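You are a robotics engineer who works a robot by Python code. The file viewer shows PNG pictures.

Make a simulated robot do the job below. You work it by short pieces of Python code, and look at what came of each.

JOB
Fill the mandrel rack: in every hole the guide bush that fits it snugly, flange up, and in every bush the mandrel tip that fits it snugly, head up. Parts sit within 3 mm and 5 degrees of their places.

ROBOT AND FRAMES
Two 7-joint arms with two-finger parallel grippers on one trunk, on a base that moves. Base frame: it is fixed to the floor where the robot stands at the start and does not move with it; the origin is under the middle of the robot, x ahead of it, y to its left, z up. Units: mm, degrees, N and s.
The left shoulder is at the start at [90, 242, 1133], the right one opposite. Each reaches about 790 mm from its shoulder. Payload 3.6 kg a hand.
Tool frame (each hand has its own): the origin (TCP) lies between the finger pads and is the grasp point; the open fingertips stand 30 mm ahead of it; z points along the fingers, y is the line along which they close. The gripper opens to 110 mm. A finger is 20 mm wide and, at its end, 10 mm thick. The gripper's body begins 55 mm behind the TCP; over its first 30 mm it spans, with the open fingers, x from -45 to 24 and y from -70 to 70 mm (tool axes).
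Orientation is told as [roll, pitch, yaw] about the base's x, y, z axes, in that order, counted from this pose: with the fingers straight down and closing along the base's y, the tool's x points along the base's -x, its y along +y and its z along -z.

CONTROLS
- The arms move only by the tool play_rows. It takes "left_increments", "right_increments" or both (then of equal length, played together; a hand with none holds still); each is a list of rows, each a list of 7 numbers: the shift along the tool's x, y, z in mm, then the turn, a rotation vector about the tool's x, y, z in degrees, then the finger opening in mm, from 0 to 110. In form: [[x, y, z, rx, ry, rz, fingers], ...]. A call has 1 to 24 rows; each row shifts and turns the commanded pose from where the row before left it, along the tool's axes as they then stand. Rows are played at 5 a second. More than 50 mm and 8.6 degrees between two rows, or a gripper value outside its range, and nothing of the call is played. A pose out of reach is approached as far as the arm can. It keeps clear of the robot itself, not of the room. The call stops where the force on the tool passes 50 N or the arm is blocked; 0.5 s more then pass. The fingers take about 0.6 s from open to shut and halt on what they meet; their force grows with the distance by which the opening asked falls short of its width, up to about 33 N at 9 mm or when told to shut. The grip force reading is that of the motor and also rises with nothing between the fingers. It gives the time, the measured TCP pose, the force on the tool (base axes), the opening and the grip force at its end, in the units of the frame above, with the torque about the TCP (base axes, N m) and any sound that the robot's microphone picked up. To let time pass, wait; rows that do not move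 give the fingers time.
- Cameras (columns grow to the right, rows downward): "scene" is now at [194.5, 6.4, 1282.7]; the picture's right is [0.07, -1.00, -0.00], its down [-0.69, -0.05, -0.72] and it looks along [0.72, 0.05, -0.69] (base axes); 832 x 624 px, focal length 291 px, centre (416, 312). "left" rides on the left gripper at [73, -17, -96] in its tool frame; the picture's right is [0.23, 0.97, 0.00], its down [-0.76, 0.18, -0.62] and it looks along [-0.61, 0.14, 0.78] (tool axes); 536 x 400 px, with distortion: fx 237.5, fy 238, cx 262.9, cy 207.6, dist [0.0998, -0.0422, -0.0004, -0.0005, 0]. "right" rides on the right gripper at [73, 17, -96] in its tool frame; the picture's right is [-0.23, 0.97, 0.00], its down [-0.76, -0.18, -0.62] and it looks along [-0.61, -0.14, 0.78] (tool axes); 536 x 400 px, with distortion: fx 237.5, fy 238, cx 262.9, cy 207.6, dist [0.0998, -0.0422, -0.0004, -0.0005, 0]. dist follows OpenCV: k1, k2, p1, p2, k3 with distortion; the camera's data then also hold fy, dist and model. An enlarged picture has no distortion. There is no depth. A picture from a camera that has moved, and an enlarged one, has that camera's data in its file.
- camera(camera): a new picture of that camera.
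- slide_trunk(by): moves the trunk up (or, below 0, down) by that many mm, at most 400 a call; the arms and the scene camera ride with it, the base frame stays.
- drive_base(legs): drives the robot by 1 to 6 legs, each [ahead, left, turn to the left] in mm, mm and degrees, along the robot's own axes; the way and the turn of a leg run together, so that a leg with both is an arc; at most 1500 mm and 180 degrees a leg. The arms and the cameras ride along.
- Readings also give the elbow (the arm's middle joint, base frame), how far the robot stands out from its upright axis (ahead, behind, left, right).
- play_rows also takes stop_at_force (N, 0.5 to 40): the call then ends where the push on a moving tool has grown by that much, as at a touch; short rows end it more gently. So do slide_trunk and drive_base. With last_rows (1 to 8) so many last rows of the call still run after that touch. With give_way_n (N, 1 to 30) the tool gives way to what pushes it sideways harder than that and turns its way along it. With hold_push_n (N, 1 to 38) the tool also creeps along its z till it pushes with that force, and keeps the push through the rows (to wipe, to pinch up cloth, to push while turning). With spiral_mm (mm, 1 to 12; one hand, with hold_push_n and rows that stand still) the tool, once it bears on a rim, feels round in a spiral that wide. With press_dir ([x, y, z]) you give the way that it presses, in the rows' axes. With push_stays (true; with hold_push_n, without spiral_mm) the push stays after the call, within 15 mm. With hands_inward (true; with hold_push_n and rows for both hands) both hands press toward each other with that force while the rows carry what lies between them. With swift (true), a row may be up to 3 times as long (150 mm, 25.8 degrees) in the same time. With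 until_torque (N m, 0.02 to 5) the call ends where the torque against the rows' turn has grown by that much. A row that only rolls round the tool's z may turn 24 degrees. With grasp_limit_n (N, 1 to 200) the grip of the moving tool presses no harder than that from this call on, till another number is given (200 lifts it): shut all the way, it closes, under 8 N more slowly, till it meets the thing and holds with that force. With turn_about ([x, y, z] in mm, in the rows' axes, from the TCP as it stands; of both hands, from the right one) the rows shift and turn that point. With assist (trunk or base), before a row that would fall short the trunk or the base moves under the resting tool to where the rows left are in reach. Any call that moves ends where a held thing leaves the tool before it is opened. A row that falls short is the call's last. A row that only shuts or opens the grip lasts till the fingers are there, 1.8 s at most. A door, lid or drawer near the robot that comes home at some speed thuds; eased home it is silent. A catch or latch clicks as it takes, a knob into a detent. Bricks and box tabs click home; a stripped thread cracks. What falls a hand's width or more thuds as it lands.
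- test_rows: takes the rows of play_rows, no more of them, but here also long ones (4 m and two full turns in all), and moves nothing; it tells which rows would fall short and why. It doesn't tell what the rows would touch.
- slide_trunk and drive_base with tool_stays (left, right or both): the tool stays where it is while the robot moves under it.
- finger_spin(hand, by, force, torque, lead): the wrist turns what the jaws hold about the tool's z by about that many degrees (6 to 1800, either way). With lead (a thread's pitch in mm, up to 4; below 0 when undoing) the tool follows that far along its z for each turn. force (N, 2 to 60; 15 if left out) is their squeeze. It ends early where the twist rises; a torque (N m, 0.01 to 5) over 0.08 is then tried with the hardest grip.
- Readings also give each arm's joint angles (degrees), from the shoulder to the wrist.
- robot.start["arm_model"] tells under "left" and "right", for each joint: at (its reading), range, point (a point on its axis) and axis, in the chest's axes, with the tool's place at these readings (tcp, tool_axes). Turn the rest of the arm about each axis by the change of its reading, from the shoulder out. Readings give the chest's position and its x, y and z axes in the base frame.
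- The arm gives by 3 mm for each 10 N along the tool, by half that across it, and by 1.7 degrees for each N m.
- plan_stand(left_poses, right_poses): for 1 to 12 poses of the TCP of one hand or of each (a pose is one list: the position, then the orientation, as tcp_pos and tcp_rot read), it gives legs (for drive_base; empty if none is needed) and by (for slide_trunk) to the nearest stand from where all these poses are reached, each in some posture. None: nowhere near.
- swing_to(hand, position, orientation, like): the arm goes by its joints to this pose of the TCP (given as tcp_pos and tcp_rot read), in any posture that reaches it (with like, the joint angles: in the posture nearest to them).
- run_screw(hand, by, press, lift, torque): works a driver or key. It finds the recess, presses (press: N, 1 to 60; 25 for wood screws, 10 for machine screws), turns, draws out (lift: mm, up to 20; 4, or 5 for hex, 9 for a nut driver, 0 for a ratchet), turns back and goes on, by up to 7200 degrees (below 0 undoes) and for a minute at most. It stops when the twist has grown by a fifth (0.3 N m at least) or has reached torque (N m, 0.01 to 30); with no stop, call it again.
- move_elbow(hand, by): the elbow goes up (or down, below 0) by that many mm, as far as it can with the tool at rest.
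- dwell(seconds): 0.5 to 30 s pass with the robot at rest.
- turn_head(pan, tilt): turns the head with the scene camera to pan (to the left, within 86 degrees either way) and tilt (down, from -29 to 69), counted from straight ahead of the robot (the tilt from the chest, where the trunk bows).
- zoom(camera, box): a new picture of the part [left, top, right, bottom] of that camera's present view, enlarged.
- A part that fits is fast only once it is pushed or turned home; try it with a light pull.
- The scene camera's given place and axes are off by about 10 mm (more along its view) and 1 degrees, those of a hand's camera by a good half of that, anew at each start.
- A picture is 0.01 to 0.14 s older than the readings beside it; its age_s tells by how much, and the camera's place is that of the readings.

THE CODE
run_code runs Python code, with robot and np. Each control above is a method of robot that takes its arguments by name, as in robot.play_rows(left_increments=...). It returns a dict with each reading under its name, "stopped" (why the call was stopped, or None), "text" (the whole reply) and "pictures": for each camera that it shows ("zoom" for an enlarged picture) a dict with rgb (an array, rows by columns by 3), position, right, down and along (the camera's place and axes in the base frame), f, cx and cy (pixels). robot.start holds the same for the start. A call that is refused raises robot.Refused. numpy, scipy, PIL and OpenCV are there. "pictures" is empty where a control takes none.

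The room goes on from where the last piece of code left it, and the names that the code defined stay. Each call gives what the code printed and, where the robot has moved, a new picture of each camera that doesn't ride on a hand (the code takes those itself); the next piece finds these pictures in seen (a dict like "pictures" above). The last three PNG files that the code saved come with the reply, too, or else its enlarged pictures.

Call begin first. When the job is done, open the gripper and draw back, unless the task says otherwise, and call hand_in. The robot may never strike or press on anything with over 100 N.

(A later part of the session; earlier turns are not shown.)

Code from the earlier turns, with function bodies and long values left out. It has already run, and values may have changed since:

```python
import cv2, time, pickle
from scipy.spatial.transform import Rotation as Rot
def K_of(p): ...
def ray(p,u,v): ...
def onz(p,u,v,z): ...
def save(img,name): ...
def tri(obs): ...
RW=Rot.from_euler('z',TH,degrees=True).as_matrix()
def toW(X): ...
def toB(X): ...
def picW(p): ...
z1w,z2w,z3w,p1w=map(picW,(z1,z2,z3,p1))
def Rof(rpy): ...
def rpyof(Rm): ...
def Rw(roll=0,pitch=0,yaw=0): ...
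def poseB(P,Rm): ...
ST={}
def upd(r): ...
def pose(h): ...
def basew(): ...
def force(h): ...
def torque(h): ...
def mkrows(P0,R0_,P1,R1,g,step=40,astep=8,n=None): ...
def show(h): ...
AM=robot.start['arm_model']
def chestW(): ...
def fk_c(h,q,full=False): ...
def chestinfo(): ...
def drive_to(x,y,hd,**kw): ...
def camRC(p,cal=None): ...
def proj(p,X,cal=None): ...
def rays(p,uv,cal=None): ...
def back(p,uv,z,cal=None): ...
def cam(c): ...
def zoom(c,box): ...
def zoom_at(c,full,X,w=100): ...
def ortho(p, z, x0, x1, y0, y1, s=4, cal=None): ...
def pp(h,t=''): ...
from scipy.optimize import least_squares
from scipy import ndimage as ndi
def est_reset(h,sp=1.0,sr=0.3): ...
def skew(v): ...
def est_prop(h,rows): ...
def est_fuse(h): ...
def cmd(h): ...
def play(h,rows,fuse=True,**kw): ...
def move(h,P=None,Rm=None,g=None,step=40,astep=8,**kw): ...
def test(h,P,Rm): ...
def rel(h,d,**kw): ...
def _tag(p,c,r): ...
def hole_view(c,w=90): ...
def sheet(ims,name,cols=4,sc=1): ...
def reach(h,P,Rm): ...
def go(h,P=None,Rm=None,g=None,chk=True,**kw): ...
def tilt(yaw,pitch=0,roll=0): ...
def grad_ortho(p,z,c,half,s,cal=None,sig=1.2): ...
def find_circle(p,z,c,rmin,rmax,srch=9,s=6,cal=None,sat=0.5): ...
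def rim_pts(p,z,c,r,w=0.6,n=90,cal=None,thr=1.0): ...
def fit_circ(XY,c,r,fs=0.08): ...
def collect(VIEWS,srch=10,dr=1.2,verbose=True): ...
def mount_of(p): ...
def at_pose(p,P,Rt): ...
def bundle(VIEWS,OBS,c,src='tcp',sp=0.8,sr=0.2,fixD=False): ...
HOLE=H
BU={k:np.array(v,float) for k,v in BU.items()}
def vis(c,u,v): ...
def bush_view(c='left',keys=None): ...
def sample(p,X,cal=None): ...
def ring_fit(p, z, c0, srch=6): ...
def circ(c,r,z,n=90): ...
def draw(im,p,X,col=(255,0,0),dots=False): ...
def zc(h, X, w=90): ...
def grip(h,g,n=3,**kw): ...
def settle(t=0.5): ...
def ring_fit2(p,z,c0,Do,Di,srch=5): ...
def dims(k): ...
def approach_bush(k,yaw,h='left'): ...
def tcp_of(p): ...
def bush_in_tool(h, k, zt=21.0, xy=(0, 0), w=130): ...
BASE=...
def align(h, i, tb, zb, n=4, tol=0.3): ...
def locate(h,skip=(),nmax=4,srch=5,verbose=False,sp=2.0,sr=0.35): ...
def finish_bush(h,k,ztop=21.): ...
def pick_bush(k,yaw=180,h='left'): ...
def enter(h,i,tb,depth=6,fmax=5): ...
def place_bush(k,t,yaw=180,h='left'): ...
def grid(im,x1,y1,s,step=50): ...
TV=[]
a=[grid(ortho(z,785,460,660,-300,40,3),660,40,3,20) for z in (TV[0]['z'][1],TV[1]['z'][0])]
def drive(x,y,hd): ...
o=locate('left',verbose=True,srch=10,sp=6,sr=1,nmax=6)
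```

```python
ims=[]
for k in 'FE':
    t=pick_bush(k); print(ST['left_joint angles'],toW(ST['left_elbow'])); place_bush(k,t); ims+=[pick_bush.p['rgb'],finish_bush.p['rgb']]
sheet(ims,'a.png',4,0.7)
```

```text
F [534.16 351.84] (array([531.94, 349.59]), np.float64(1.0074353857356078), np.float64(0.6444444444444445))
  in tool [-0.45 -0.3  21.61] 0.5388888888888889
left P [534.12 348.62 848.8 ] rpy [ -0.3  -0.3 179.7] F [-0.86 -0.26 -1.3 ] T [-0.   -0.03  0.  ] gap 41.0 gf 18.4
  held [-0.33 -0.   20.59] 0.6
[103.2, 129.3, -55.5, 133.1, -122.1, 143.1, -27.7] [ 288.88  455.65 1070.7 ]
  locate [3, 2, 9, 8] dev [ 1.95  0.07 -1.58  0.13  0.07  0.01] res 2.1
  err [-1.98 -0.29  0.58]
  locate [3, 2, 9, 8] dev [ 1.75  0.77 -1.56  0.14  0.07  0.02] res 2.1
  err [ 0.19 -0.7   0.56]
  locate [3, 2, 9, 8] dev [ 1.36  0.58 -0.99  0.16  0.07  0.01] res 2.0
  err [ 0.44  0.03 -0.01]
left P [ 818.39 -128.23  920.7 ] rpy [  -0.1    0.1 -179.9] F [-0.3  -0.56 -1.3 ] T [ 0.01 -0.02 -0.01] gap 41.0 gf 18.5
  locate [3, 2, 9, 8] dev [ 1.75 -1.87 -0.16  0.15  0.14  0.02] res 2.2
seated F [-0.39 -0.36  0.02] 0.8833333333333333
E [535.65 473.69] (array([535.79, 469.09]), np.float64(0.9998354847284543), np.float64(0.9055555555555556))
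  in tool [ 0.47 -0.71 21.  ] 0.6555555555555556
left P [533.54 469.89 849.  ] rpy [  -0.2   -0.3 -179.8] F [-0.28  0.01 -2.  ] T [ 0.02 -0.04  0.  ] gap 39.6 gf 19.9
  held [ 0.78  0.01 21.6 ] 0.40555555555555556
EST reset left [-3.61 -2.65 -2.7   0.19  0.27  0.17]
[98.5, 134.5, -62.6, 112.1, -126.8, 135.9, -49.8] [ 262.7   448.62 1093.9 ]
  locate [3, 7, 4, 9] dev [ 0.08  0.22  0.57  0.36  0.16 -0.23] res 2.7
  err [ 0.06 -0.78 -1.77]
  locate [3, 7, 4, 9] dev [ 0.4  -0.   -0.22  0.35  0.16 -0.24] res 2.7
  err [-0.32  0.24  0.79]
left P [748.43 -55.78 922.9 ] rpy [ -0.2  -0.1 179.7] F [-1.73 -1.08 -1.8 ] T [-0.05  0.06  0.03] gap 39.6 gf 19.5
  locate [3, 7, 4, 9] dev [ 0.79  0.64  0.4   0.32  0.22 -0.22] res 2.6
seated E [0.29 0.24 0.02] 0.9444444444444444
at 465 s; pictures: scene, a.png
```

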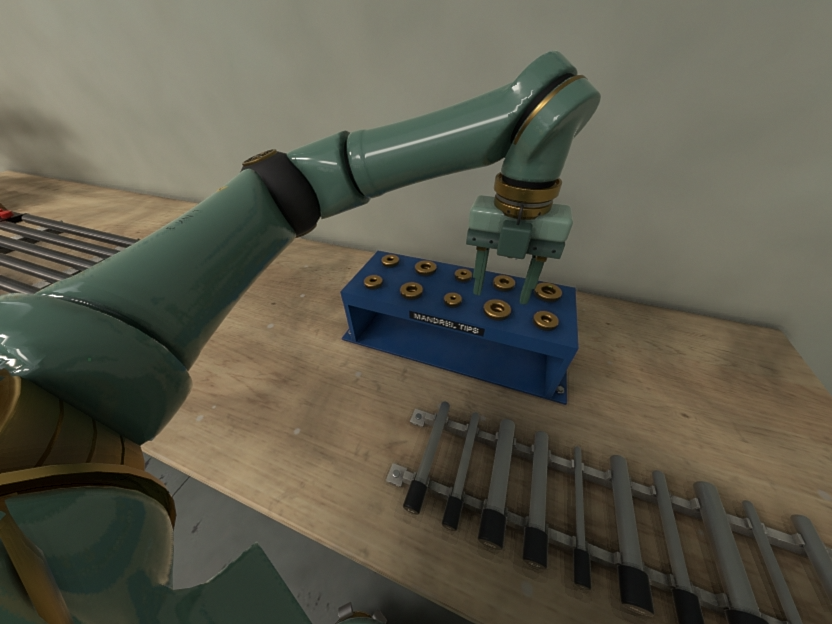

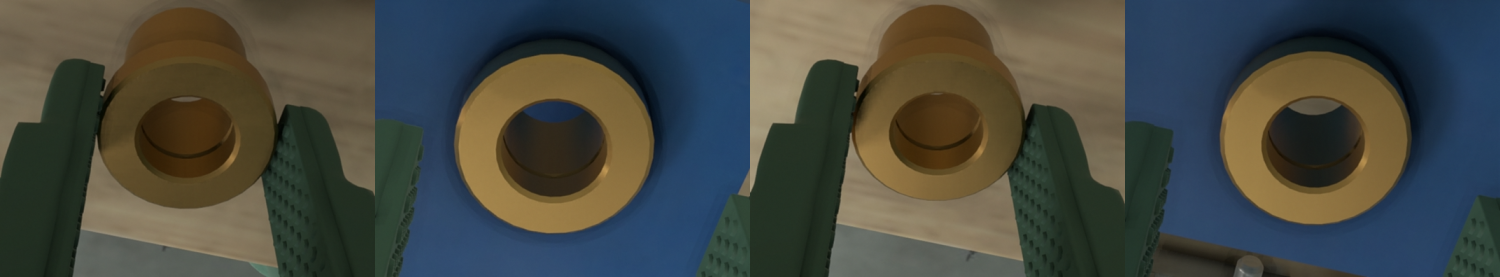

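```python
go('left',[740,0,1030])
def chest_at(bx,by,hd,zc_=1056):
    pit=11.55+(1134.5-zc_)*5.24/79; fx=72+(1134.5-zc_)*31/79
    Rz=Rot.from_euler('z',hd,degrees=True).as_matrix()
    return np.array([bx,by,0])+Rz@np.array([fx,0,zc_]), Rz@Rot.from_euler('y',pit,degrees=True).as_matrix()
RNG=np.array(AM['left']['range'])
def ik(h,ch,P,Rm,q0,iters=80,center=True):
    C,Rc=ch; Pd=Rc.T@(np.array(P)-C); Rd=Rc.T@Rm; q=np.array(q0,float)
    mid=RNG.mean(1); half=(RNG[:,1]-RNG[:,0])/2
    for it in range(iters):
        p,R_,pts,axs=fk_c(h,q,True)
        e=np.r_[(Pd-p)/200,Rot.from_matrix(Rd@R_.T).as_rotvec()]
        J=np.vstack([np.cross(axs,p-pts).T/200,axs.T])
        Jp=J.T@np.linalg.inv(J@J.T+1e-4*np.eye(6)); dq=Jp@e
        if center:
            u=(q-mid)/half; dq+=(np.eye(7)-Jp@J)@(-0.12*u**5-0.01*u)
        m=np.abs(dq).max()
        if m>0.25: dq*=0.25/m
        q=np.clip(q+np.degrees(dq),RNG[:,0],RNG[:,1])
    p,R_,pts,axs=fk_c(h,q,True); err=np.linalg.norm(Pd-p)+np.degrees(Rot.from_matrix(Rd@R_.T).magnitude())*3
    return q,err,C+Rc@pts[3],C+Rc@pts[5]
def path(h,wps,q0,n=6,pr=True):
    q=np.array(q0,float); worst=0; 
    for (b0,P0,R0_),(b1,P1,R1) in zip(wps[:-1],wps[1:]):
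        rv=Rot.from_matrix(R0_.T@R1).as_rotvec(); werr=0
        for s in np.linspace(0,1,n+1)[1:]:
            q,err,el,wr=ik(h,chest_at(*(np.array(b0)*(1-s)+np.array(b1)*s)),np.array(P0)*(1-s)+np.array(P1)*s,R0_@Rot.from_rotvec(rv*s).as_matrix(),q,iters=15); werr=max(werr,err)
        if pr: print(np.round(q),'err %.0f'%werr,'elbow',np.round(el),'wrist',np.round(wr))
    return q
b_ins=[165,-30,-20,1056]; q0=ST['left_joint angles']; print(q0)
start=(b_ins,cmd('left')[0],cmd('left')[1])
for b_pick in ([-50,-250,-20,1056],[-100,-400,0,1056],[0,-100,-45,1056]):
    print('option2',b_pick)
    path('left',[start,(b_pick,[520,-200,1000],Rw(0,0,180)),(b_pick,[485,-200,900],Rw(0,60,180)),(b_pick,[485,-200,797],Rw(0,60,180)),(b_pick,[500,-200,1050],Rw(0,60,180)),(b_pick,[520,-200,1090],Rw(0,-30,240)),(b_ins,[790,0,1090],Rw(0,-30,290)),(b_ins,[790,0,930],Rw(0,-30,290))],q0)
    print('option1',b_pick)
    path('left',[start,(b_pick,[520,-200,1000],Rw(0,0,60)),(b_pick,[485,-200,900],Rw(0,-60,0)),(b_pick,[485,-200,797],Rw(0,-60,0)),(b_pick,[500,-200,1050],Rw(0,-60,0)),(b_pick,[520,-200,1090],Rw(0,30,90)),(b_ins,[790,0,1090],Rw(0,30,130)),(b_ins,[790,0,930],Rw(0,30,130))],q0)
```

```text
[121.7, 42.9, -78.5, 96.5, -131.7, 142.3, 21.1]
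option2 [-50, -250, -20, 1056]
[ 133.   48. -100.  103. -111.  119.   34.] err 0 elbow [ 414.   66. 1148.] wrist [ 520. -200. 1190.]
[ 150.   20. -147.  144. -164.  101.  123.] err 26 elbow [ 399.  -61. 1237.] wrist [ 328. -217. 1004.]
[ 134.    0. -147.  140. -164.  101.  145.] err 104 elbow [ 413. -175. 1174.] wrist [ 283. -250.  926.]
[ 154.   48. -116.  142. -157.  114.   72.] err 71 elbow [ 375.   79. 1209.] wrist [ 335. -200. 1145.]
[128.  54. -83.  88. -92. 121.  85.] err 0 elbow [ 408.   89. 1130.] wrist [ 568. -118. 1255.]
[ 123.   54.  -75.   95. -108.  105.  143.] err 0 elbow [ 627.  308. 1118.] wrist [ 758.   89. 1255.]
[  95.   59.  -67.  107. -116.   88.  150.] err 0 elbow [ 618.  333. 1025.] wrist [ 758.   89. 1095.]
option1 [-50, -250, -20, 1056]
[ 135.   48. -101.  103. -109.  117.  -86.] err 0 elbow [ 413.   66. 1153.] wrist [ 520. -200. 1190.]
[ 151.   18. -147.  144. -164.   99.  -54.] err 32 elbow [ 393.  -69. 1244.] wrist [ 326. -221. 1007.]
[ 136.   -4. -147.  140. -164.   98.  -29.] err 126 elbow [ 399. -196. 1183.] wrist [ 273. -254.  928.]
[ 156.   47. -118.  142. -155.  112. -105.] err 86 elbow [ 370.   78. 1218.] wrist [ 335. -200. 1145.]
[125.  59. -75. 101. -97. 109. -55.] err 0 elbow [ 395.  116. 1115.] wrist [ 520. -105. 1255.]
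[ 129.   54.  -81.  101. -114.  103.  -12.] err 0 elbow [ 621.  312. 1132.] wrist [ 729.   73. 1255.]
[ 109.   61.  -84.  113. -121.   82.    1.] err 0 elbow [ 617.  337. 1060.] wrist [ 729.   73. 1095.]
option2 [-100, -400, 0, 1056]
[ 131.   29. -105.   72. -107.  115.    3.] err 0 elbow [ 286.  -32. 1161.] wrist [ 520. -200. 1190.]
[ 129.   46. -127.  131. -164.   83.   85.] err 102 elbow [ 245.   49. 1123.] wrist [ 315. -203.  999.]
[ 131.   21. -147.  125. -164.   80.  123.] err 128 elbow [ 303.  -63. 1149.] wrist [ 310. -242.  922.]
[ 133.   51. -102.  125. -156.   88.   57.] err 121 elbow [ 220.   65. 1144.] wrist [ 335. -200. 1145.]
[ 132.   22. -106.   39.  -94.  141.   31.] err 0 elbow [ 295.  -66. 1173.] wrist [ 568. -118. 1255.]
[ 125.   54.  -77.   95. -106.  104.  143.] err 0 elbow [ 625.  310. 1122.] wrist [ 758.   89. 1255.]
[  95.   59.  -67.  107. -116.   88.  150.] err 0 elbow [ 618.  333. 1025.] wrist [ 758.   89. 1095.]
option1 [-100, -400, 0, 1056]
[ 132.   29. -107.   72. -105.  114. -117.] err 0 elbow [ 285.  -33. 1165.] wrist [ 520. -200. 1190.]
[ 135.   42. -135.  131. -164.   80.  -88.] err 95 elbow [ 248.   34. 1150.] wrist [ 315. -203.  998.]
[ 132.   19. -147.  125. -164.   79.  -55.] err 121 elbow [ 304.  -73. 1155.] wrist [ 311. -249.  926.]
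[ 139.   50. -108.  125. -153.   84. -119.] err 109 elbow [ 215.   63. 1161.] wrist [ 335. -200. 1145.]
[129.  36. -89.  63. -92. 115. -93.] err 0 elbow [ 271.    1. 1151.] wrist [ 520. -105. 1255.]
[ 130.   54.  -82.  101. -113.  102.  -12.] err 0 elbow [ 620.  312. 1134.] wrist [ 729.   73. 1255.]
[ 109.   61.  -84.  113. -121.   82.    1.] err 0 elbow [ 617.  337. 1060.] wrist [ 729.   73. 1095.]
option2 [0, -100, -45, 1056]
[ 134.   66.  -94.  120. -116.  128.   55.] err 0 elbow [ 548.   79. 1119.] wrist [ 520. -200. 1190.]
[ 146.   18. -144.  144. -158.  122.  130.] err 65 elbow [ 488. -134. 1225.] wrist [ 342. -234.  996.]
[ 127.    6. -147.  142. -164.  121.  147.] err 59 elbow [ 480. -218. 1136.] wrist [ 298. -217.  910.]
[ 168.   40. -125.  144. -146.  132.   87.] err 71 elbow [ 483.   19. 1265.] wrist [ 347. -213. 1157.]
[122.  74. -68. 112. -95. 118. 114.] err 0 elbow [ 537.  119. 1091.] wrist [ 568. -118. 1255.]
[ 121.   53.  -72.   95. -110.  107.  142.] err 0 elbow [ 630.  306. 1112.] wrist [ 758.   89. 1255.]
[  94.   59.  -66.  107. -116.   89.  150.] err 0 elbow [ 619.  333. 1024.] wrist [ 758.   89. 1095.]
option1 [0, -100, -45, 1056]
[ 135.   66.  -95.  120. -115.  127.  -64.] err 0 elbow [ 547.   80. 1122.] wrist [ 520. -200. 1190.]
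[ 150.   13. -147.  144. -153.  114.  -43.] err 68 elbow [ 468. -146. 1242.] wrist [ 342. -235.  997.]
[ 128.    3. -147.  143. -164.  117.  -29.] err 85 elbow [ 467. -227. 1144.] wrist [ 292. -218.  913.]
[ 169.   40. -126.  144. -145.  129.  -92.] err 73 elbow [ 478.   20. 1270.] wrist [ 347. -212. 1157.]
[ 124.   77.  -65.  121. -103.  113.  -30.] err 0 elbow [ 530.  133. 1091.] wrist [ 520. -105. 1255.]
[ 128.   54.  -80.  101. -115.  104.  -12.] err 0 elbow [ 622.  311. 1129.] wrist [ 729.   73. 1255.]
[ 109.   61.  -84.  113. -121.   82.    1.] err 0 elbow [ 617.  337. 1060.] wrist [ 729.   73. 1095.]
at 466 s; pictures: scene
```

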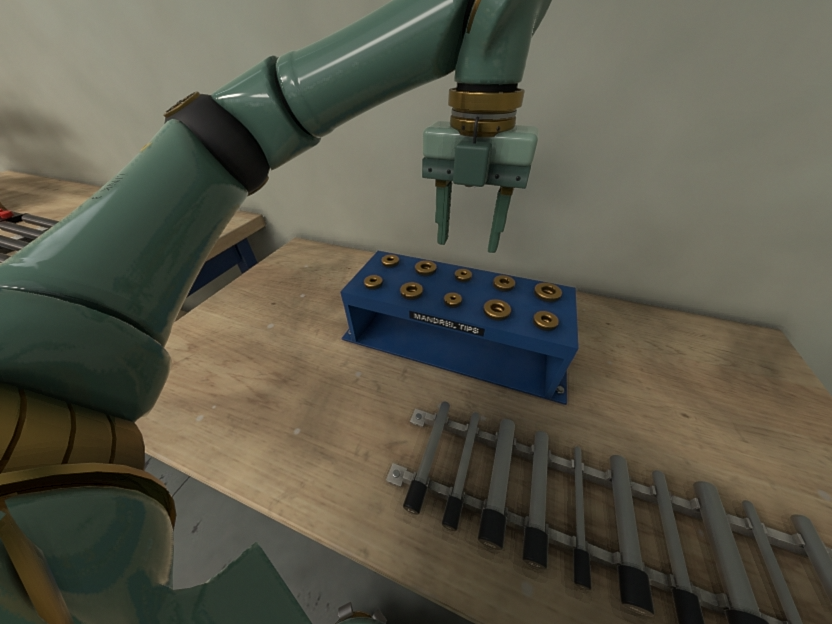

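```python
qA=[125,45,-90,100,140,-125,100]   # first posture, yaw ~0
qB=q0
def marg(q): return np.minimum(q-RNG[:,0],RNG[:,1]-q).min()
for b_pick in ([-250,-400,0,1056],[-250,-250,0,1056],[-200,-250,-20,1056],[-120,-250,-20,1056],[-200,-250,-20,1130],[-200,-400,0,1130],[-100,-50,-45,1056]):
  for nm,qs,y0 in(('A',qA,0),('B',qB,180)):
    q,err,el,wr=ik('left',chest_at(*b_pick),[420,-200,1000],Rw(0,0,y0),qs)
    Rm1=Rw(0,-60,0) if nm=='A' else Rw(0,60,180)
    print(b_pick,nm,np.round(q),round(err),end=' -> ')
    path('left',[(b_pick,[420,-200,1000],Rw(0,0,y0)),(b_pick,[485,-200,797],Rm1)],q,n=8)
```

```text
[-250, -400, 0, 1056] A [ 118.   20.  -84.   50.  141. -133.   80.] 0 -> [ 68.  32. -60.  86.  26. -64.  77.] err 0 elbow [ 98. -15. 888.] wrist [ 320. -200.  892.]
[-250, -400, 0, 1056] B [ 128.   19. -107.   50. -107.  117.  -10.] 0 -> [ 107.   32. -120.   87. -164.   55.   90.] err 77 elbow [ 150.  -15. 1036.] wrist [ 318. -203.  894.]
[-250, -250, 0, 1056] A [ 115.   -8.  -64.   26.  124. -139.   86.] 0 -> [ 74.  11. -69.  74.  23. -74.  89.] err 0 elbow [139.  26. 892.] wrist [ 320. -200.  892.]
[-250, -250, 0, 1056] B [ 125.   -7. -106.   26. -108.  122.  -10.] 0 -> [ 111.    5. -130.   74. -164.   60.   98.] err 16 elbow [ 185.   -3. 1055.] wrist [ 320. -200.  892.]
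[-200, -250, -20, 1056] A [ 129.   45.  -98.   90.  148. -122.  107.] 0 -> [ 64.  48. -67. 112.  30. -96. 113.] err 0 elbow [236.  76. 905.] wrist [ 320. -200.  892.]
[-200, -250, -20, 1056] B [ 133.   44. -103.   90. -111.  118.   25.] 0 -> [ 127.   28. -147.  113. -164.   81.  117.] err 79 elbow [ 299.  -32. 1127.] wrist [ 314. -221.  909.]
[-120, -250, -20, 1056] A [ 135.   50. -100.  109.  151. -117.  118.] 0 -> [  60.   50.  -71.  127.   33. -113.  125.] err 0 elbow [302.  89. 896.] wrist [ 320. -200.  892.]
[-120, -250, -20, 1056] B [ 133.   50.  -97.  109. -110.  120.   39.] 0 -> [ 132.   18. -147.  129. -164.   93.  129.] err 95 elbow [ 370.  -87. 1159.] wrist [ 300. -246.  928.]
[-200, -250, -20, 1130] A [ 111.   43.  -92.   86.  135. -116.  102.] 0 -> [ 50.  40. -62.  96.  16. -81. 106.] err 0 elbow [191.  56. 934.] wrist [ 320. -200.  892.]
[-200, -250, -20, 1130] B [ 118.   43. -103.   86. -112.  108.   28.] 0 -> [ 110.   22. -147.   97. -164.   74.  125.] err 88 elbow [ 282.  -61. 1144.] wrist [ 313. -231.  912.]
[-200, -400, 0, 1130] A [ 106.   27.  -85.   67.  132. -121.   81.] 0 -> [ 54.  30. -59.  83.  14. -56.  79.] err 0 elbow [ 94. -24. 927.] wrist [ 320. -200.  892.]
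[-200, -400, 0, 1130] B [ 117.   27. -105.   67. -108.  106.    5.] 0 -> [ 100.   25. -133.   85. -164.   56.  109.] err 135 elbow [ 182.  -43. 1095.] wrist [ 312. -209.  896.]
[-100, -50, -45, 1056] A [ 140.   56. -105.  113.  151. -117.  140.] 0 -> [  62.   49.  -73.  125.   62. -151.  165.] err 14 elbow [428.  69. 898.] wrist [ 321. -200.  892.]
[-100, -50, -45, 1056] B [ 133.   56.  -96.  113. -113.  123.   60.] 0 -> [ 129.   22. -147.  126. -164.  107.  127.] err 55 elbow [ 428.  -93. 1141.] wrist [ 302. -223.  915.]
at 466 s; pictures: none, as the robot has not moved
```

```python
print('right wall',onz(p1w,763,400,0),onz(p1w,832,455,0))
AL=28.
def Rpick(yaw=-1.7): return Rw(0,90-AL,180+yaw)
def Rins(yaw): return Rw(0,-AL,yaw)
for zc_ in (1130,):
  bp=[-200,-250,-20,zc_]; bi=[165,-30,-20,zc_]
  q,err,el,wr=ik('left',chest_at(*bp),[420,-200,1000],Rw(0,0,-90),[125,45,-90,100,140,-125,10]); print(np.round(q),err)
  for yw in (-45,-80):
    print(yw)
    q1=path('left',[(bp,[420,-200,1000],Rw(0,0,-90)),(bp,[420,-200,1000],Rw(0,0,-180)),(bp,[450,-200,900],Rpick()),(bp,[485,-200,797],Rpick()),(bp,[485,-200,960],Rpick()),(bp,[450,-150,1100],Rins(yw)),(bi,[790,30,1100],Rins(yw)),(bi,[819,-120,1100],Rins(yw)),(bi,[819,-120,930],Rins(yw)),(bi,[755,160,1100],Rins(yw)),(bi,[755,160,930],Rins(yw))],q,n=8)
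```

```text
right wall [ 1043.3  -1753.02     0.  ] [  770.38 -1804.26     0.  ]
[ 109.   43.  -89.   86.  135. -119.   14.] 0.002675849875242128
-45
[ 106.   43.  -85.   86.  135. -121.  -75.] err 0 elbow [ 267.   42. 1148.] wrist [ 420. -200. 1190.]
[ 69.  50. -77. 116.  34. -98. -62.] err 0 elbow [ 225.   88. 1012.] wrist [ 282. -195.  989.]
[ 52.  41. -66.  96.  13. -79. -71.] err 0 elbow [195.  61. 942.] wrist [ 317. -195.  886.]
[  62.   45.  -54.  112.   39. -100.  -80.] err 0 elbow [221.  71. 987.] wrist [ 317. -195. 1049.]
[ 104.   59.  -67.   97.  122. -106.   46.] err 0 elbow [ 228.  122. 1145.] wrist [ 387.  -87. 1268.]
[ 106.   56.  -69.  102.  121. -106.   55.] err 0 elbow [ 602.  327. 1151.] wrist [ 727.   93. 1268.]
[ 107.   29.  -71.   80.  111. -105.   58.] err 0 elbow [ 645.  188. 1160.] wrist [ 756.  -57. 1268.]
[ 83.  31. -67.  87.  88. -91.  53.] err 0 elbow [ 636.  202. 1048.] wrist [ 756.  -57. 1098.]
[  97.   78.  -57.  111.  130. -108.   44.] err 0 elbow [ 523.  416. 1134.] wrist [ 692.  223. 1268.]
[ 60.  83. -51. 117. 101. -73.  29.] err 0 elbow [ 494.  434. 1100.] wrist [ 692.  223. 1098.]
-80
[ 106.   43.  -85.   86.  135. -121.  -75.] err 0 elbow [ 267.   42. 1148.] wrist [ 420. -200. 1190.]
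[ 69.  50. -77. 116.  34. -98. -62.] err 0 elbow [ 225.   88. 1012.] wrist [ 282. -195.  989.]
[ 52.  41. -66.  96.  13. -79. -71.] err 0 elbow [195.  61. 942.] wrist [ 317. -195.  886.]
[  62.   45.  -54.  112.   39. -100.  -80.] err 0 elbow [221.  71. 987.] wrist [ 317. -195. 1049.]
[ 104.   56.  -66.   84.  139. -112.    7.] err 0 elbow [ 237.  109. 1144.] wrist [ 435.  -62. 1268.]
[ 102.   54.  -63.   90.  137. -110.   15.] err 0 elbow [ 609.  317. 1139.] wrist [ 775.  118. 1268.]
[ 102.   27.  -61.   69.  124. -110.   18.] err 0 elbow [ 647.  177. 1142.] wrist [ 804.  -32. 1268.]
[ 80.  28. -57.  76. 104. -95.   7.] err 0 elbow [ 633.  192. 1033.] wrist [ 804.  -32. 1098.]
[  96.   74.  -56.   98.  147. -116.    8.] err 0 elbow [ 538.  404. 1131.] wrist [ 740.  248. 1268.]
[ 59.  78. -46. 104. 125. -85. -15.] err 0 elbow [ 509.  422. 1084.] wrist [ 740.  248. 1098.]
at 466 s; pictures: none, as the robot has not moved
```

```python
r=upd(robot.slide_trunk(by=75)); chestinfo(); est_reset('left'); est_reset('right')
drive(-200,-60,-20); show('left'); show('right'); print(ST['left_joint angles'])
ch=(toW(ST['chest position']),RW.T@np.array(ST['chest axes']).T)
P=[400,-20,1080]; q,err,el,wr=ik('left',ch,P,Rw(0,0,-180),[106,43,-85,86,135,-121,-75]); print(q,err)
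pb=poseB(P,Rw(0,0,180))
r=upd(robot.swing_to(hand='left',position=pb[:3],orientation=pb[3:],like=[float(x) for x in q])); est_reset('left'); show('left'); print(r['stopped'],ST['left_joint angles'])
upd(robot.turn_head(pan=20,tilt=35))
```

```text
chest [ 235.11  -55.5  1127.8 ] rel [  70.93  -28.05 1127.8 ] pitch 11.911466003032078 [-242.0, 521.0]
drive None [-209.85  -59.2   -20.  ]
left P [ 367.37  -29.8  1107.2 ] rpy [ -0.2   0.1 179.6] F [ 0.22  0.21 -0.9 ] T [-0.02  0.01 -0.03] gap 54.5 gf 0.1
right P [  26.06 -460.59 1125.2 ] rpy [ -0.1   0.  -20.1] F [ 0.28 -0.15 -0.2 ] T [-0.01 -0.05 -0.03] gap 110.0 gf 0.0
[125.0, 39.9, -92.5, 88.3, -118.9, 129.1, 23.2]
[ 121.05   39.84  -93.04   82.79  148.13 -126.07  -71.56] 0.004064580875891569
left P [ 400.34  -20.5  1080.8 ] rpy [  -0.1    0.  -179.9] F [ 0.42 -0.01 -0.2 ] T [ 0.02 -0.01  0.02] gap 54.5 gf 0.1
None [122.3, 39.9, -93.9, 83.1, 148.9, -126.0, -71.2]
at 479 s; pictures: scene
```

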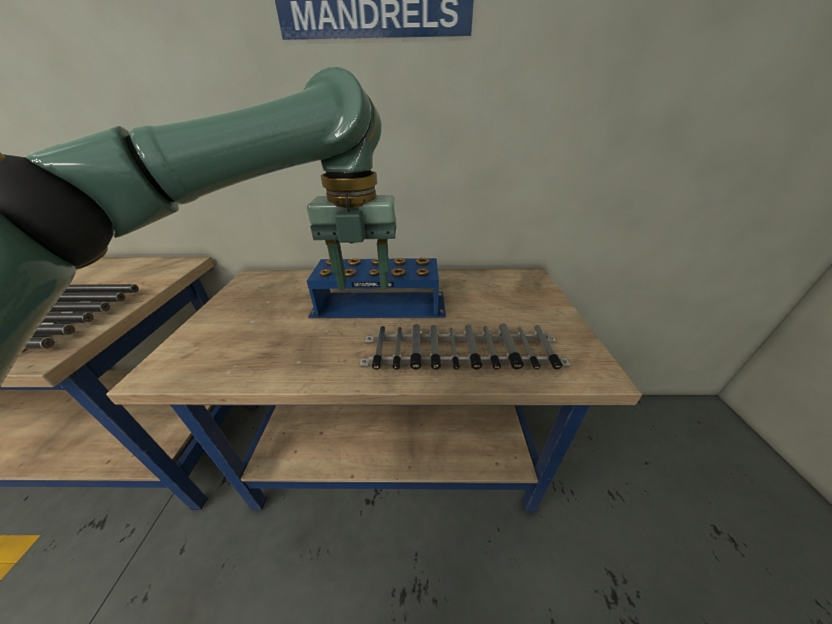

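```python
go('left',[430,-10,930],Rpick(),g=60); print(ST['left_joint angles'],toW(ST['left_elbow']))
go('left',[455,-30,850]); settle(); print(ST['left_joint angles'],toW(ST['left_elbow'])); show('left')
F=cam('left'); Z=zoom('left',[140,30,400,230]); PV=[Z]
sheet([F['rgb'],Z['rgb']],'a.png',2,1.6)
upd(robot.turn_head(pan=20,tilt=45))
```

```text
[91.6, 51.7, -98.1, 121.0, 44.8, -101.7, -49.4] [ 236.46  275.41 1076.7 ]
[84.0, 44.2, -101.4, 106.7, 32.9, -92.5, -47.9] [ 246.31  246.8  1040.2 ]
left P [455.43 -30.09 849.7 ] rpy [  0.2  62.1 178.2] F [-0.78 -0.05  0.7 ] T [-0.02 -0.01  0.  ] gap 59.5 gf 0.1
at 484 s; pictures: scene, a.png
```

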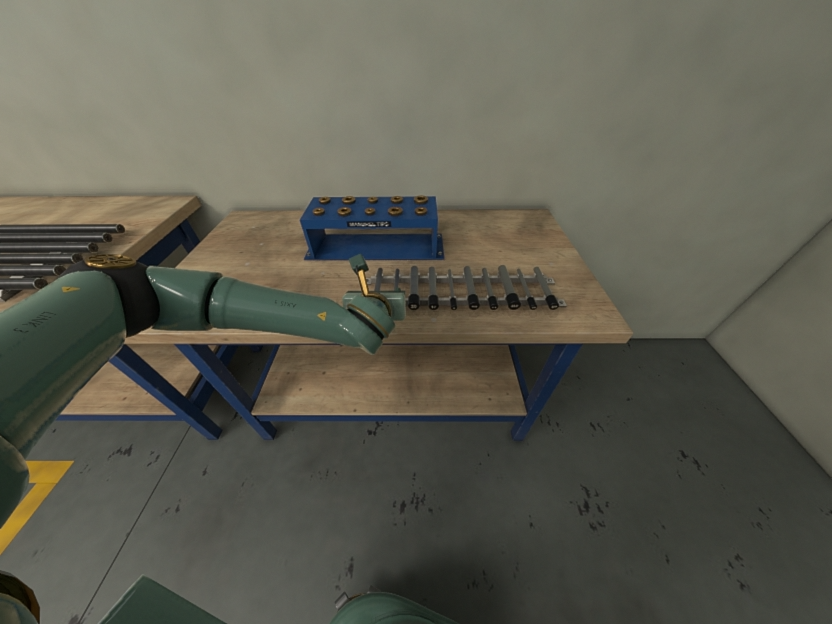

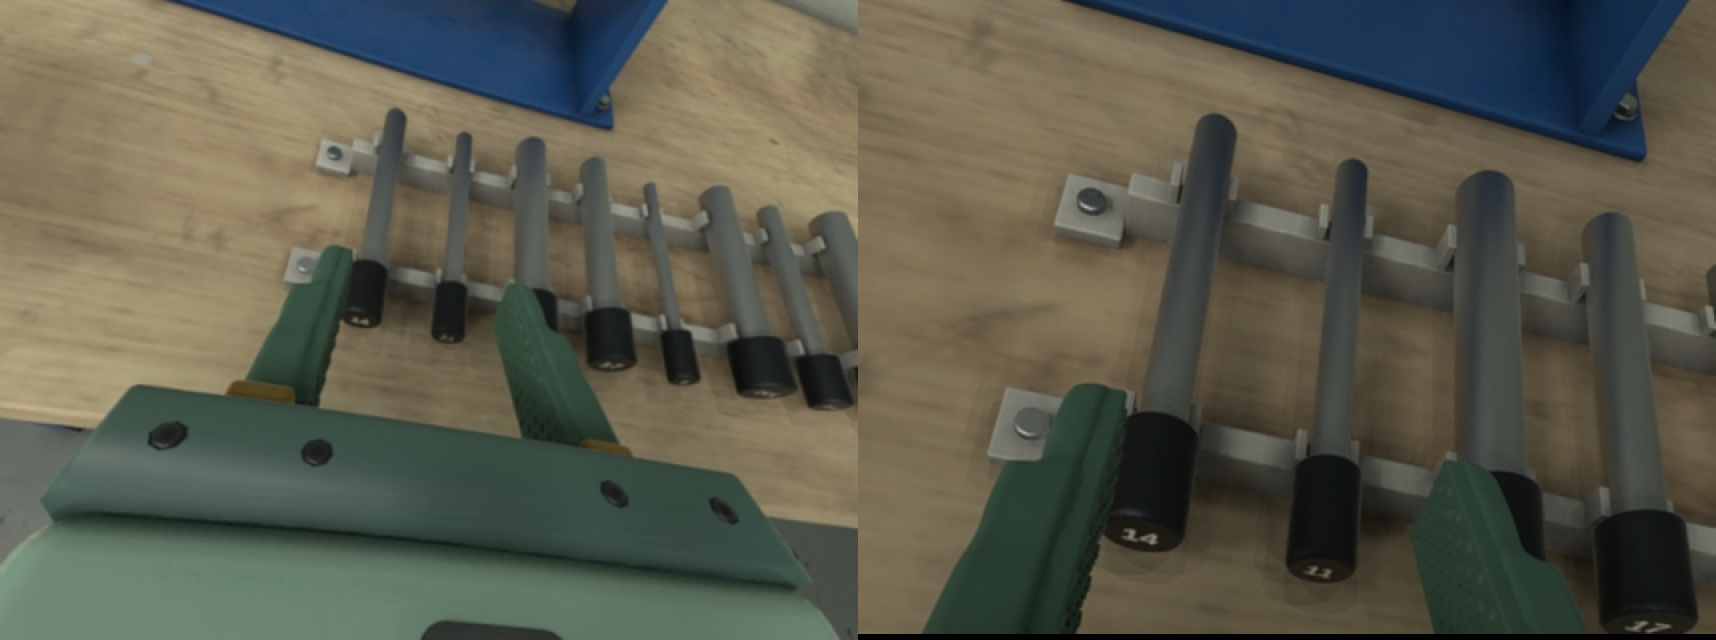

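```python
TORDER=[14,11,20,17,8,18.5,12.5,21.5,9.5,15.5]
GEO={'dR':3.,'Lh':30.,'Le':148.5,'c0':1.0}
def tip_edges(C,Q,a,d,geo=None,parts='hseo'):
    g=geo or GEO; r=d/2; R_=r+g['dR']
    w=C-Q; n=w-(w@a)*a; dist=np.linalg.norm(n); n/=dist; b=np.cross(a,n); sC=w@a
    pts=[];outs=[];kind=[]
    def add(X,o,k): pts.append(X);outs.append(X+0.3*o);kind.append(k)
    for rad,ss,k in((R_,np.linspace(3,g['Lh']-3,9),'h'),(r,np.linspace(g['Lh']+24,g['Le']-3,30),'s')):
        if k not in parts: continue
        cp=rad/dist; sp_=np.sqrt(1-cp*cp)
        for sg in(1,-1):
            o=n*cp+sg*b*sp_
            for s in ss: add(Q+s*a+rad*o,o,k)
    ph=np.radians(np.linspace(-60,60,13))
    for k,s,rad,sgn in(('e',g['Le'],r,1),('o',g['Lh'],R_,1),('n',g['c0'],R_,-1)):
        if k not in parts and not(k=='n' and 'o' in parts): continue
        side=1 if (s-sC)*sgn>0 else -1     # face hidden: camera-side arc is the outline
        if k=='o' and side<0: continue
        for f_ in ph:
            o=side*n*np.cos(f_)+b*np.sin(f_); add(Q+s*a+rad*o,o*abs(np.sin(f_))+sgn*a*np.cos(f_),k)
    return np.array(pts),np.array(outs),np.array(kind)
def edge_search(p,uv,nrm,kind,w):
    if 'f32' not in p: p['f32']=cv2.GaussianBlur(p['rgb'].astype(np.float32),(0,0),0.7)
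    img=p['f32']; H_,W_=img.shape[:2]; ts=np.arange(-w-3,w+3.01,0.25); tan=np.c_[-nrm[:,1],nrm[:,0]]; S=0
    for dt in(-1.5,0,1.5):
        G=(uv[:,None]+nrm[:,None]*ts[None,:,None]+dt*tan[:,None]-0.5).astype(np.float32); S=S+cv2.remap(img,G[...,0],G[...,1],cv2.INTER_LINEAR)/3
    ins=((G[...,0]>1)&(G[...,0]<W_-2)&(G[...,1]>1)&(G[...,1]<H_-2)).all(1)
    green=((S[...,1]>S[...,2]*1.1)&(S[...,1]>S[...,0]*1.25)&(S[...,1]>20)).mean(1)>0.1
    Lg=np.log(S+12); dL=ndi.gaussian_filter1d(Lg,3,axis=1,order=1)*4
    lum=dL.mean(2); chroma=np.abs(dL[...,0]-dL[...,2])
    sc=np.where(np.isin(kind,['h','o','n'])[:,None],lum,np.abs(lum)*0.5+chroma*1.5)
    sc=np.where(np.abs(ts)[None]<=w,sc,-1); j=sc.argmax(1); ar=np.arange(len(j)); v=sc[ar,j]
    ok=ins&~green&(v>0.02)&(np.abs(ts[j])<w-0.2)
    return uv+nrm*ts[j][:,None],ok
def fit_tip(pics,model,x0,sig,d,ws=(3,1.5,0.8,0.6),parts='hseo',show_=False):
    # model(x,k)->(Q,a,geo) in world for picture k ; ws: search widths in mm
    x=np.array(x0,float)
    for wmm in ws:
        obs=[]
        for k,p in enumerate(pics):
            Q,a,g=model(x,k); C=camRC(p)[1]; X,Xo,kind=tip_edges(C,Q,a,d,g,parts); uv=proj(p,X); 
            # image normal from the outline's tangent
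            nrm=proj(p,Xo)-uv; tan=np.zeros_like(uv)
            for j in range(len(uv)):
                c=[m for m in(j-1,j+1) if 0<=m<len(uv) and kind[m]==kind[j] and np.linalg.norm(X[m]-X[j])<5]
                tan[j]=(uv[c[-1]]-uv[c[0]]) if len(c)==2 else (uv[c[0]]-uv[j] if c else [-nrm[j,1],nrm[j,0]])
            n2=np.c_[-tan[:,1],tan[:,0]]; n2/=np.linalg.norm(n2,axis=1,keepdims=True); n2*=np.sign((n2*nrm).sum(1))[:,None]
            w=max(2.,wmm*p['f']/np.linalg.norm(Q+40*a-C)); e,ok=edge_search(p,uv,n2,kind,w); obs.append((e,n2,ok,kind))
        def f(x):
            res=[]
            for k,p in enumerate(pics):
                Q,a,g=model(x,k); X,_,kind=tip_edges(camRC(p)[1],Q,a,d,g,parts); e,n2,ok,_=obs[k]
                if len(X)!=len(e): res.append(np.zeros(ok.sum())); continue
                res.append((((proj(p,X)-e)*n2).sum(1))[ok]/0.7)
            return np.concatenate(res)
        def ff(x):
            r=f(x); s_=1+wmm; return np.r_[np.sign(r)*s_*np.sqrt(np.log1p((r/s_)**2)),(x-x0)/sig]
        s=least_squares(ff,x,x_scale=np.array(sig,float)); x=s.x
    r=f(x); kinds=np.concatenate([o[3][o[2]] for o in obs]); good={k:int(((kinds==k)&(np.abs(r)<1.8)).sum()) for k in 'hseon'}
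    fit_tip.sd=np.sqrt(np.diag(np.linalg.inv(s.jac.T@s.jac)))
    ims=[]
    if show_:
        for k,p in enumerate(pics):
            Q,a,g=model(x,k); im=p['rgb'].copy(); X,_,_=tip_edges(camRC(p)[1],Q,a,d,g,parts); draw(im,p,X,(255,0,0),True); ims.append(im)
    fit_tip.ims=ims
    return x,good
def axis_of(yaw,pit): return np.array([np.cos(np.radians(yaw))*np.cos(np.radians(pit)),np.sin(np.radians(yaw))*np.cos(np.radians(pit)),np.sin(np.radians(pit))])
ims=[]
for d,y0 in((11,-52.5),(17,-146)):
    pics=[PV[0],TV[1]['z'][0],TV[0]['z'][1]]
    def model(x,k): return x[:3]+(x[9:12] if k==1 else x[12:15] if k==2 else 0),axis_of(x[3],x[4]),{'dR':x[5],'Lh':x[6],'Le':x[7],'c0':x[8]}
    x,good=fit_tip(pics,model,np.r_[486,y0,780+d/2,-1.7,0,3,30,148.5,1,np.zeros(6)],[5,5,5,2,1,1,3,5,0.1]+[0.7]*6,d,ws=(4,3,1.5,0.8),show_=True); print(d,x,good,fit_tip.sd); ims+=fit_tip.ims
sheet(ims,'a.png',3,1.15)
```

```text
11 [484.46 -52.73 783.28  -1.65   0.05   3.28  30.4  147.61   1.    -0.97  -0.03  -1.52   2.04  -0.05   0.08] {'h': 51, 's': 172, 'e': 33, 'o': 13, 'n': 26} [0.22 0.1  0.39 0.03 0.08 0.05 0.2  0.27 0.1  0.42 0.32 0.42 0.44 0.11 0.66]
17 [ 483.17 -146.06  786.97   -1.6    -0.24    3.29   28.88  147.22    1.     -0.15   -0.71    0.39    0.12    0.17    0.56] {'h': 36, 's': 145, 'e': 32, 'o': 13, 'n': 13} [0.51 0.26 0.34 0.05 0.09 0.06 0.49 0.42 0.1  0.42 0.31 0.61 0.45 0.3  0.6 ]
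at 484 s; pictures: a.png
```

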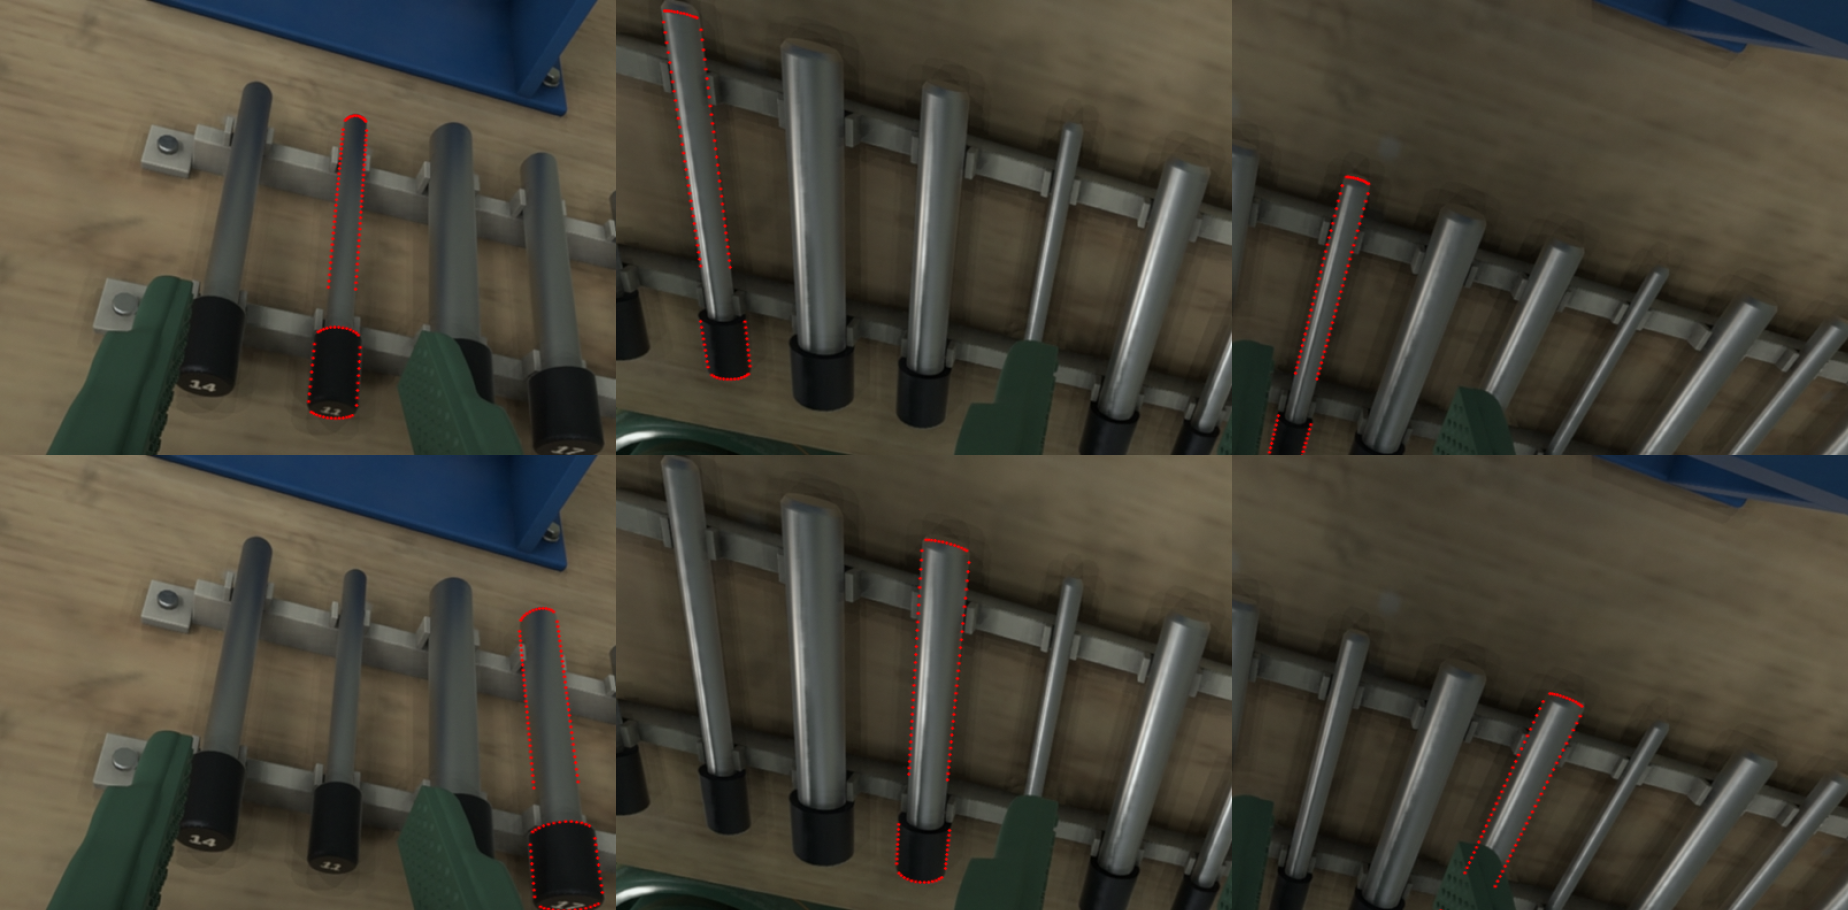

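```python
GEO={'dR':3.15,'Lh':30.,'Le':147.5,'c0':1.0}
YAWT=-1.65; AX=axis_of(YAWT,0); ZG=18.
def Q0(d):
    j=TORDER.index(d)-1; return np.array([484.5,-52.7,778+d/2])+j*46.7*np.array([np.sin(np.radians(YAWT)),-np.cos(np.radians(YAWT)),0])
def Rpick(): return Rw(0,90-AL,180+YAWT)
def grasp_tcp(Q): return Q+15*AX-ZG*Rpick()[:,2]
def zbox(h,Xs,pad=12,minw=90):
    F=at_pose(BASE[h],*cmd(h)); uv=proj(F,np.array(Xs)); lo=uv.min(0)-pad; hi=uv.max(0)+pad
    w=max(minw,hi[0]-lo[0],(hi[1]-lo[1])*536/396); h_=w*396/536; c=(lo+hi)/2
    l=np.clip(c[0]-w/2,0,536-w); t=np.clip(c[1]-h_/2,0,400-h_)
    return at_pose(zoom(h,[l,t,l+w,t+h_]),*cmd(h))
def tip_pics(h,Q,a,d):
    return [zbox(h,[Q-3*a,Q+45*a],pad=28),zbox(h,[Q+60*a,Q+152*a],pad=16)]
def see_cradle(h,d,Q,sig=3):
    pics=tip_pics(h,Q,AX,d)
    x,good=fit_tip(pics,lambda x,k:(x[:3],axis_of(x[3],x[4]),GEO),np.r_[Q,YAWT,0],[sig,sig,1.2,0.7,0.25],d,ws=(4,2.5,1.2,0.7),show_=True)
    print('  tip',d,x,good); return x,good
d=14; Q=Q0(d); G=grasp_tcp(Q); print(Q,G)
go('left',G+[-25,0,35],Rpick(),g=d+6+9); settle()
x,good=see_cradle('left',d,Q); ims=fit_tip.ims
Z=zbox('left',[cmd('left')[0]+cmd('left')[1]@v for v in np.array([[10,-35,-20],[10,35,-20],[10,-35,30],[10,35,30.]])],pad=5)
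Zt=at_pose(Z,np.zeros(3),np.eye(3)); ys=np.arange(-40,40,0.125); zs=np.arange(35,-30,-0.125); Y,Zz=np.meshgrid(ys,zs)
im=sample(Zt,np.stack([np.full(Y.shape,10.),Y,Zz],-1)).astype(np.uint8).copy()
for v in range(-40,41,10): cv2.line(im,(int((v+40)*8),0),(int((v+40)*8),520),(255,255,255),1)
for v in range(-30,31,10): cv2.line(im,(0,int((35-v)*8)),(640,int((35-v)*8)),(255,255,255),1)
sheet(ims+[im],'a.png',3); show('left')
```

```text
[485.84  -6.02 785.  ] [484.95  -5.99 793.45]
  tip 14 [484.21  -7.42 787.55  -1.68  -0.6 ] {'h': 13, 's': 41, 'e': 13, 'o': 13, 'n': 13}
left P [460.11  -5.26 829.6 ] rpy [  0.1  62.  178.2] F [-0.1  -0.92 -0.2 ] T [ 0.03 -0.   -0.01] gap 28.8 gf 0.2
at 486 s; pictures: scene, a.png
```

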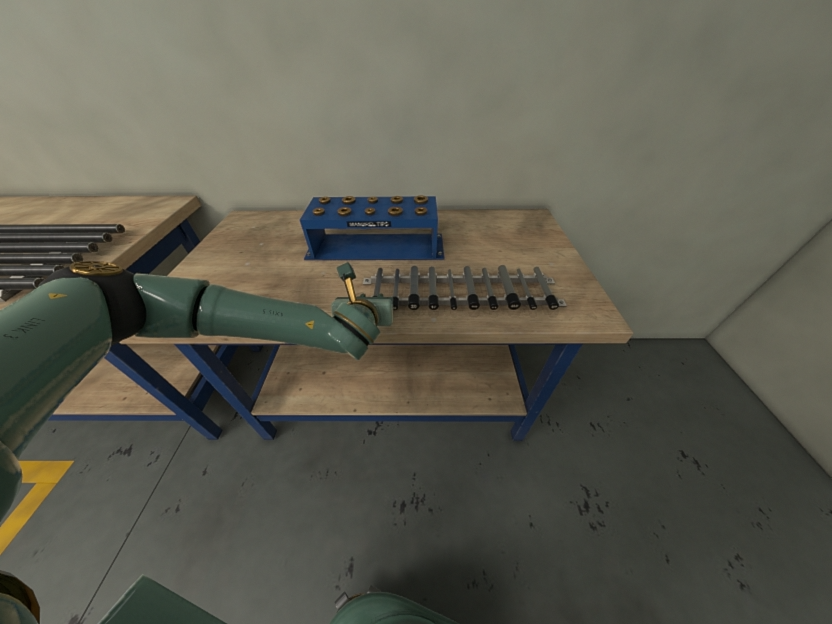

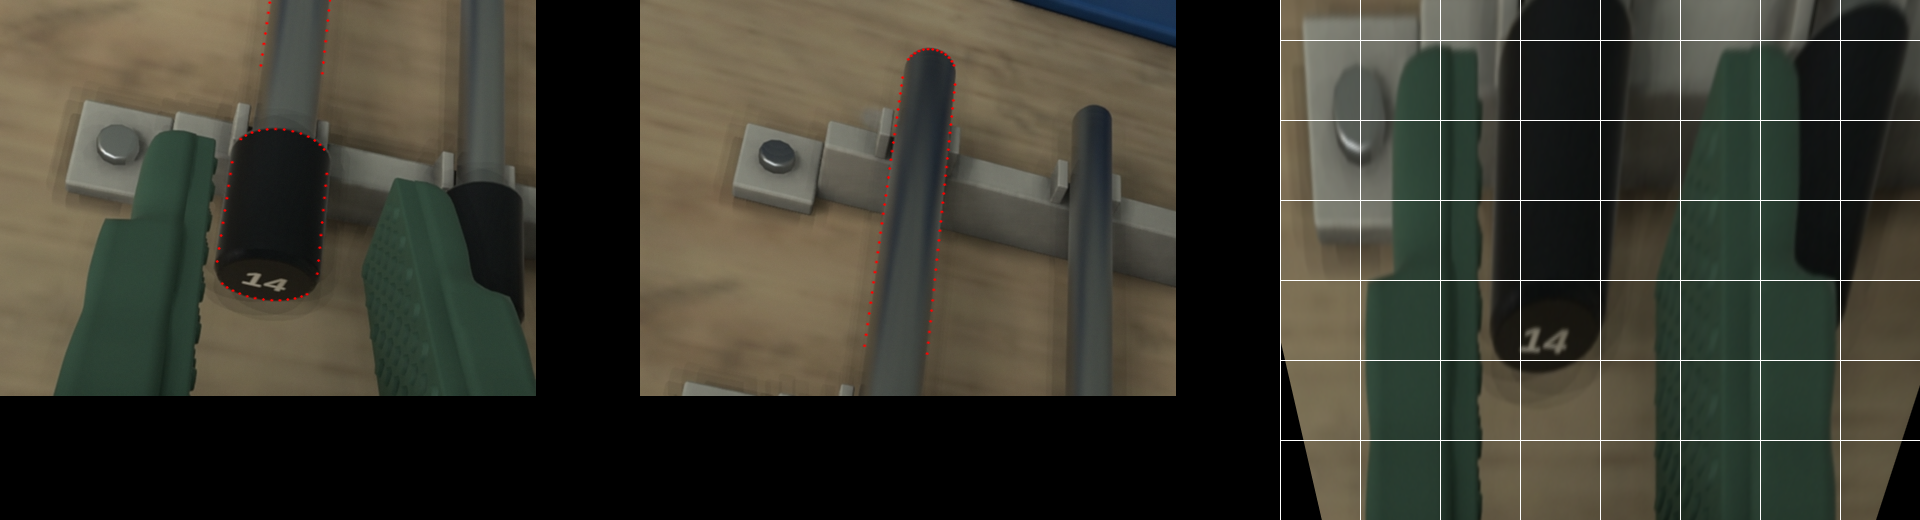

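```python
def see_cradle(h,d,Q,sig=3):
    pics=tip_pics(h,Q,AX,d)
    x,good=fit_tip(pics,lambda x,k:(x[:3],axis_of(x[3],x[4]),GEO),np.r_[Q,YAWT,0],[sig,sig,0.15,0.5,0.05],d,ws=(4,2.5,1.2,0.7),show_=True)
    print('  tip',d,x,good); return x,good
x,good=see_cradle('left',d,Q); Q=np.r_[x[:2],Q[2]]
r=go('left',grasp_tcp(Q),Rpick(),step=10,stop_at_force=6); settle(); show('left')
x,good=see_cradle('left',d,Q); ims=fit_tip.ims
Zs=zoom('scene',[320,260,440,350])
sheet(ims+[Zs['rgb']],'a.png',3)
```

```text
tip 14 [485.3   -7.58 785.31  -1.72   0.  ] {'h': 8, 's': 44, 'e': 13, 'o': 3, 'n': 13}
left P [484.09  -7.57 795.8 ] rpy [  0.1  62.  178.2] F [-0.37 -0.48  0.  ] T [0.02 0.01 0.  ] gap 28.8 gf 0.0
  tip 14 [485.39  -6.7  784.94  -1.82  -0.15] {'h': 9, 's': 40, 'e': 13, 'o': 5, 'n': 13}
at 489 s; pictures: scene
```

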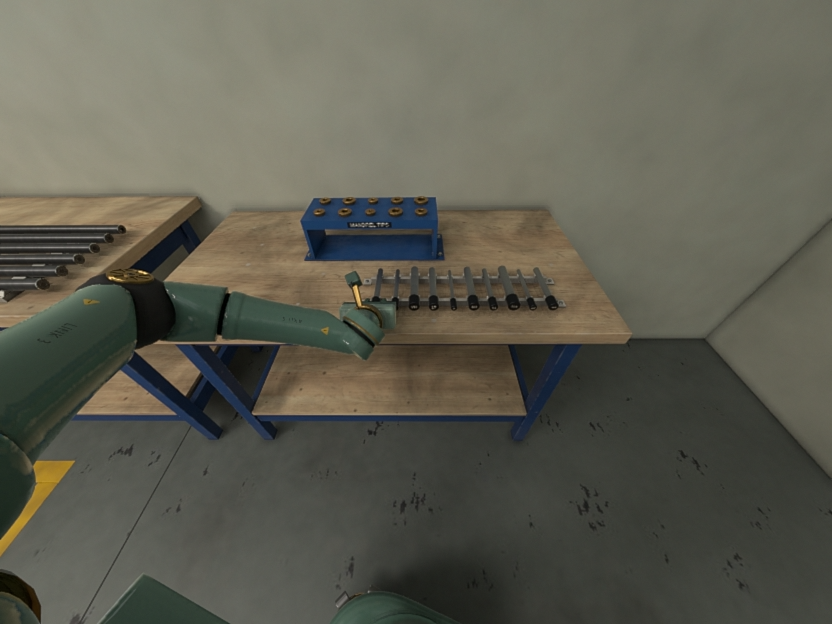

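```python
sheet(ims,'a.png',2,1.5)
print(cmd('left')[0],ST['left_joint angles'])
```

```text
[484.43  -7.58 793.81] [80.1, 42.8, -104.8, 94.6, 23.1, -79.2, -47.8]
at 489 s; pictures: a.png
```

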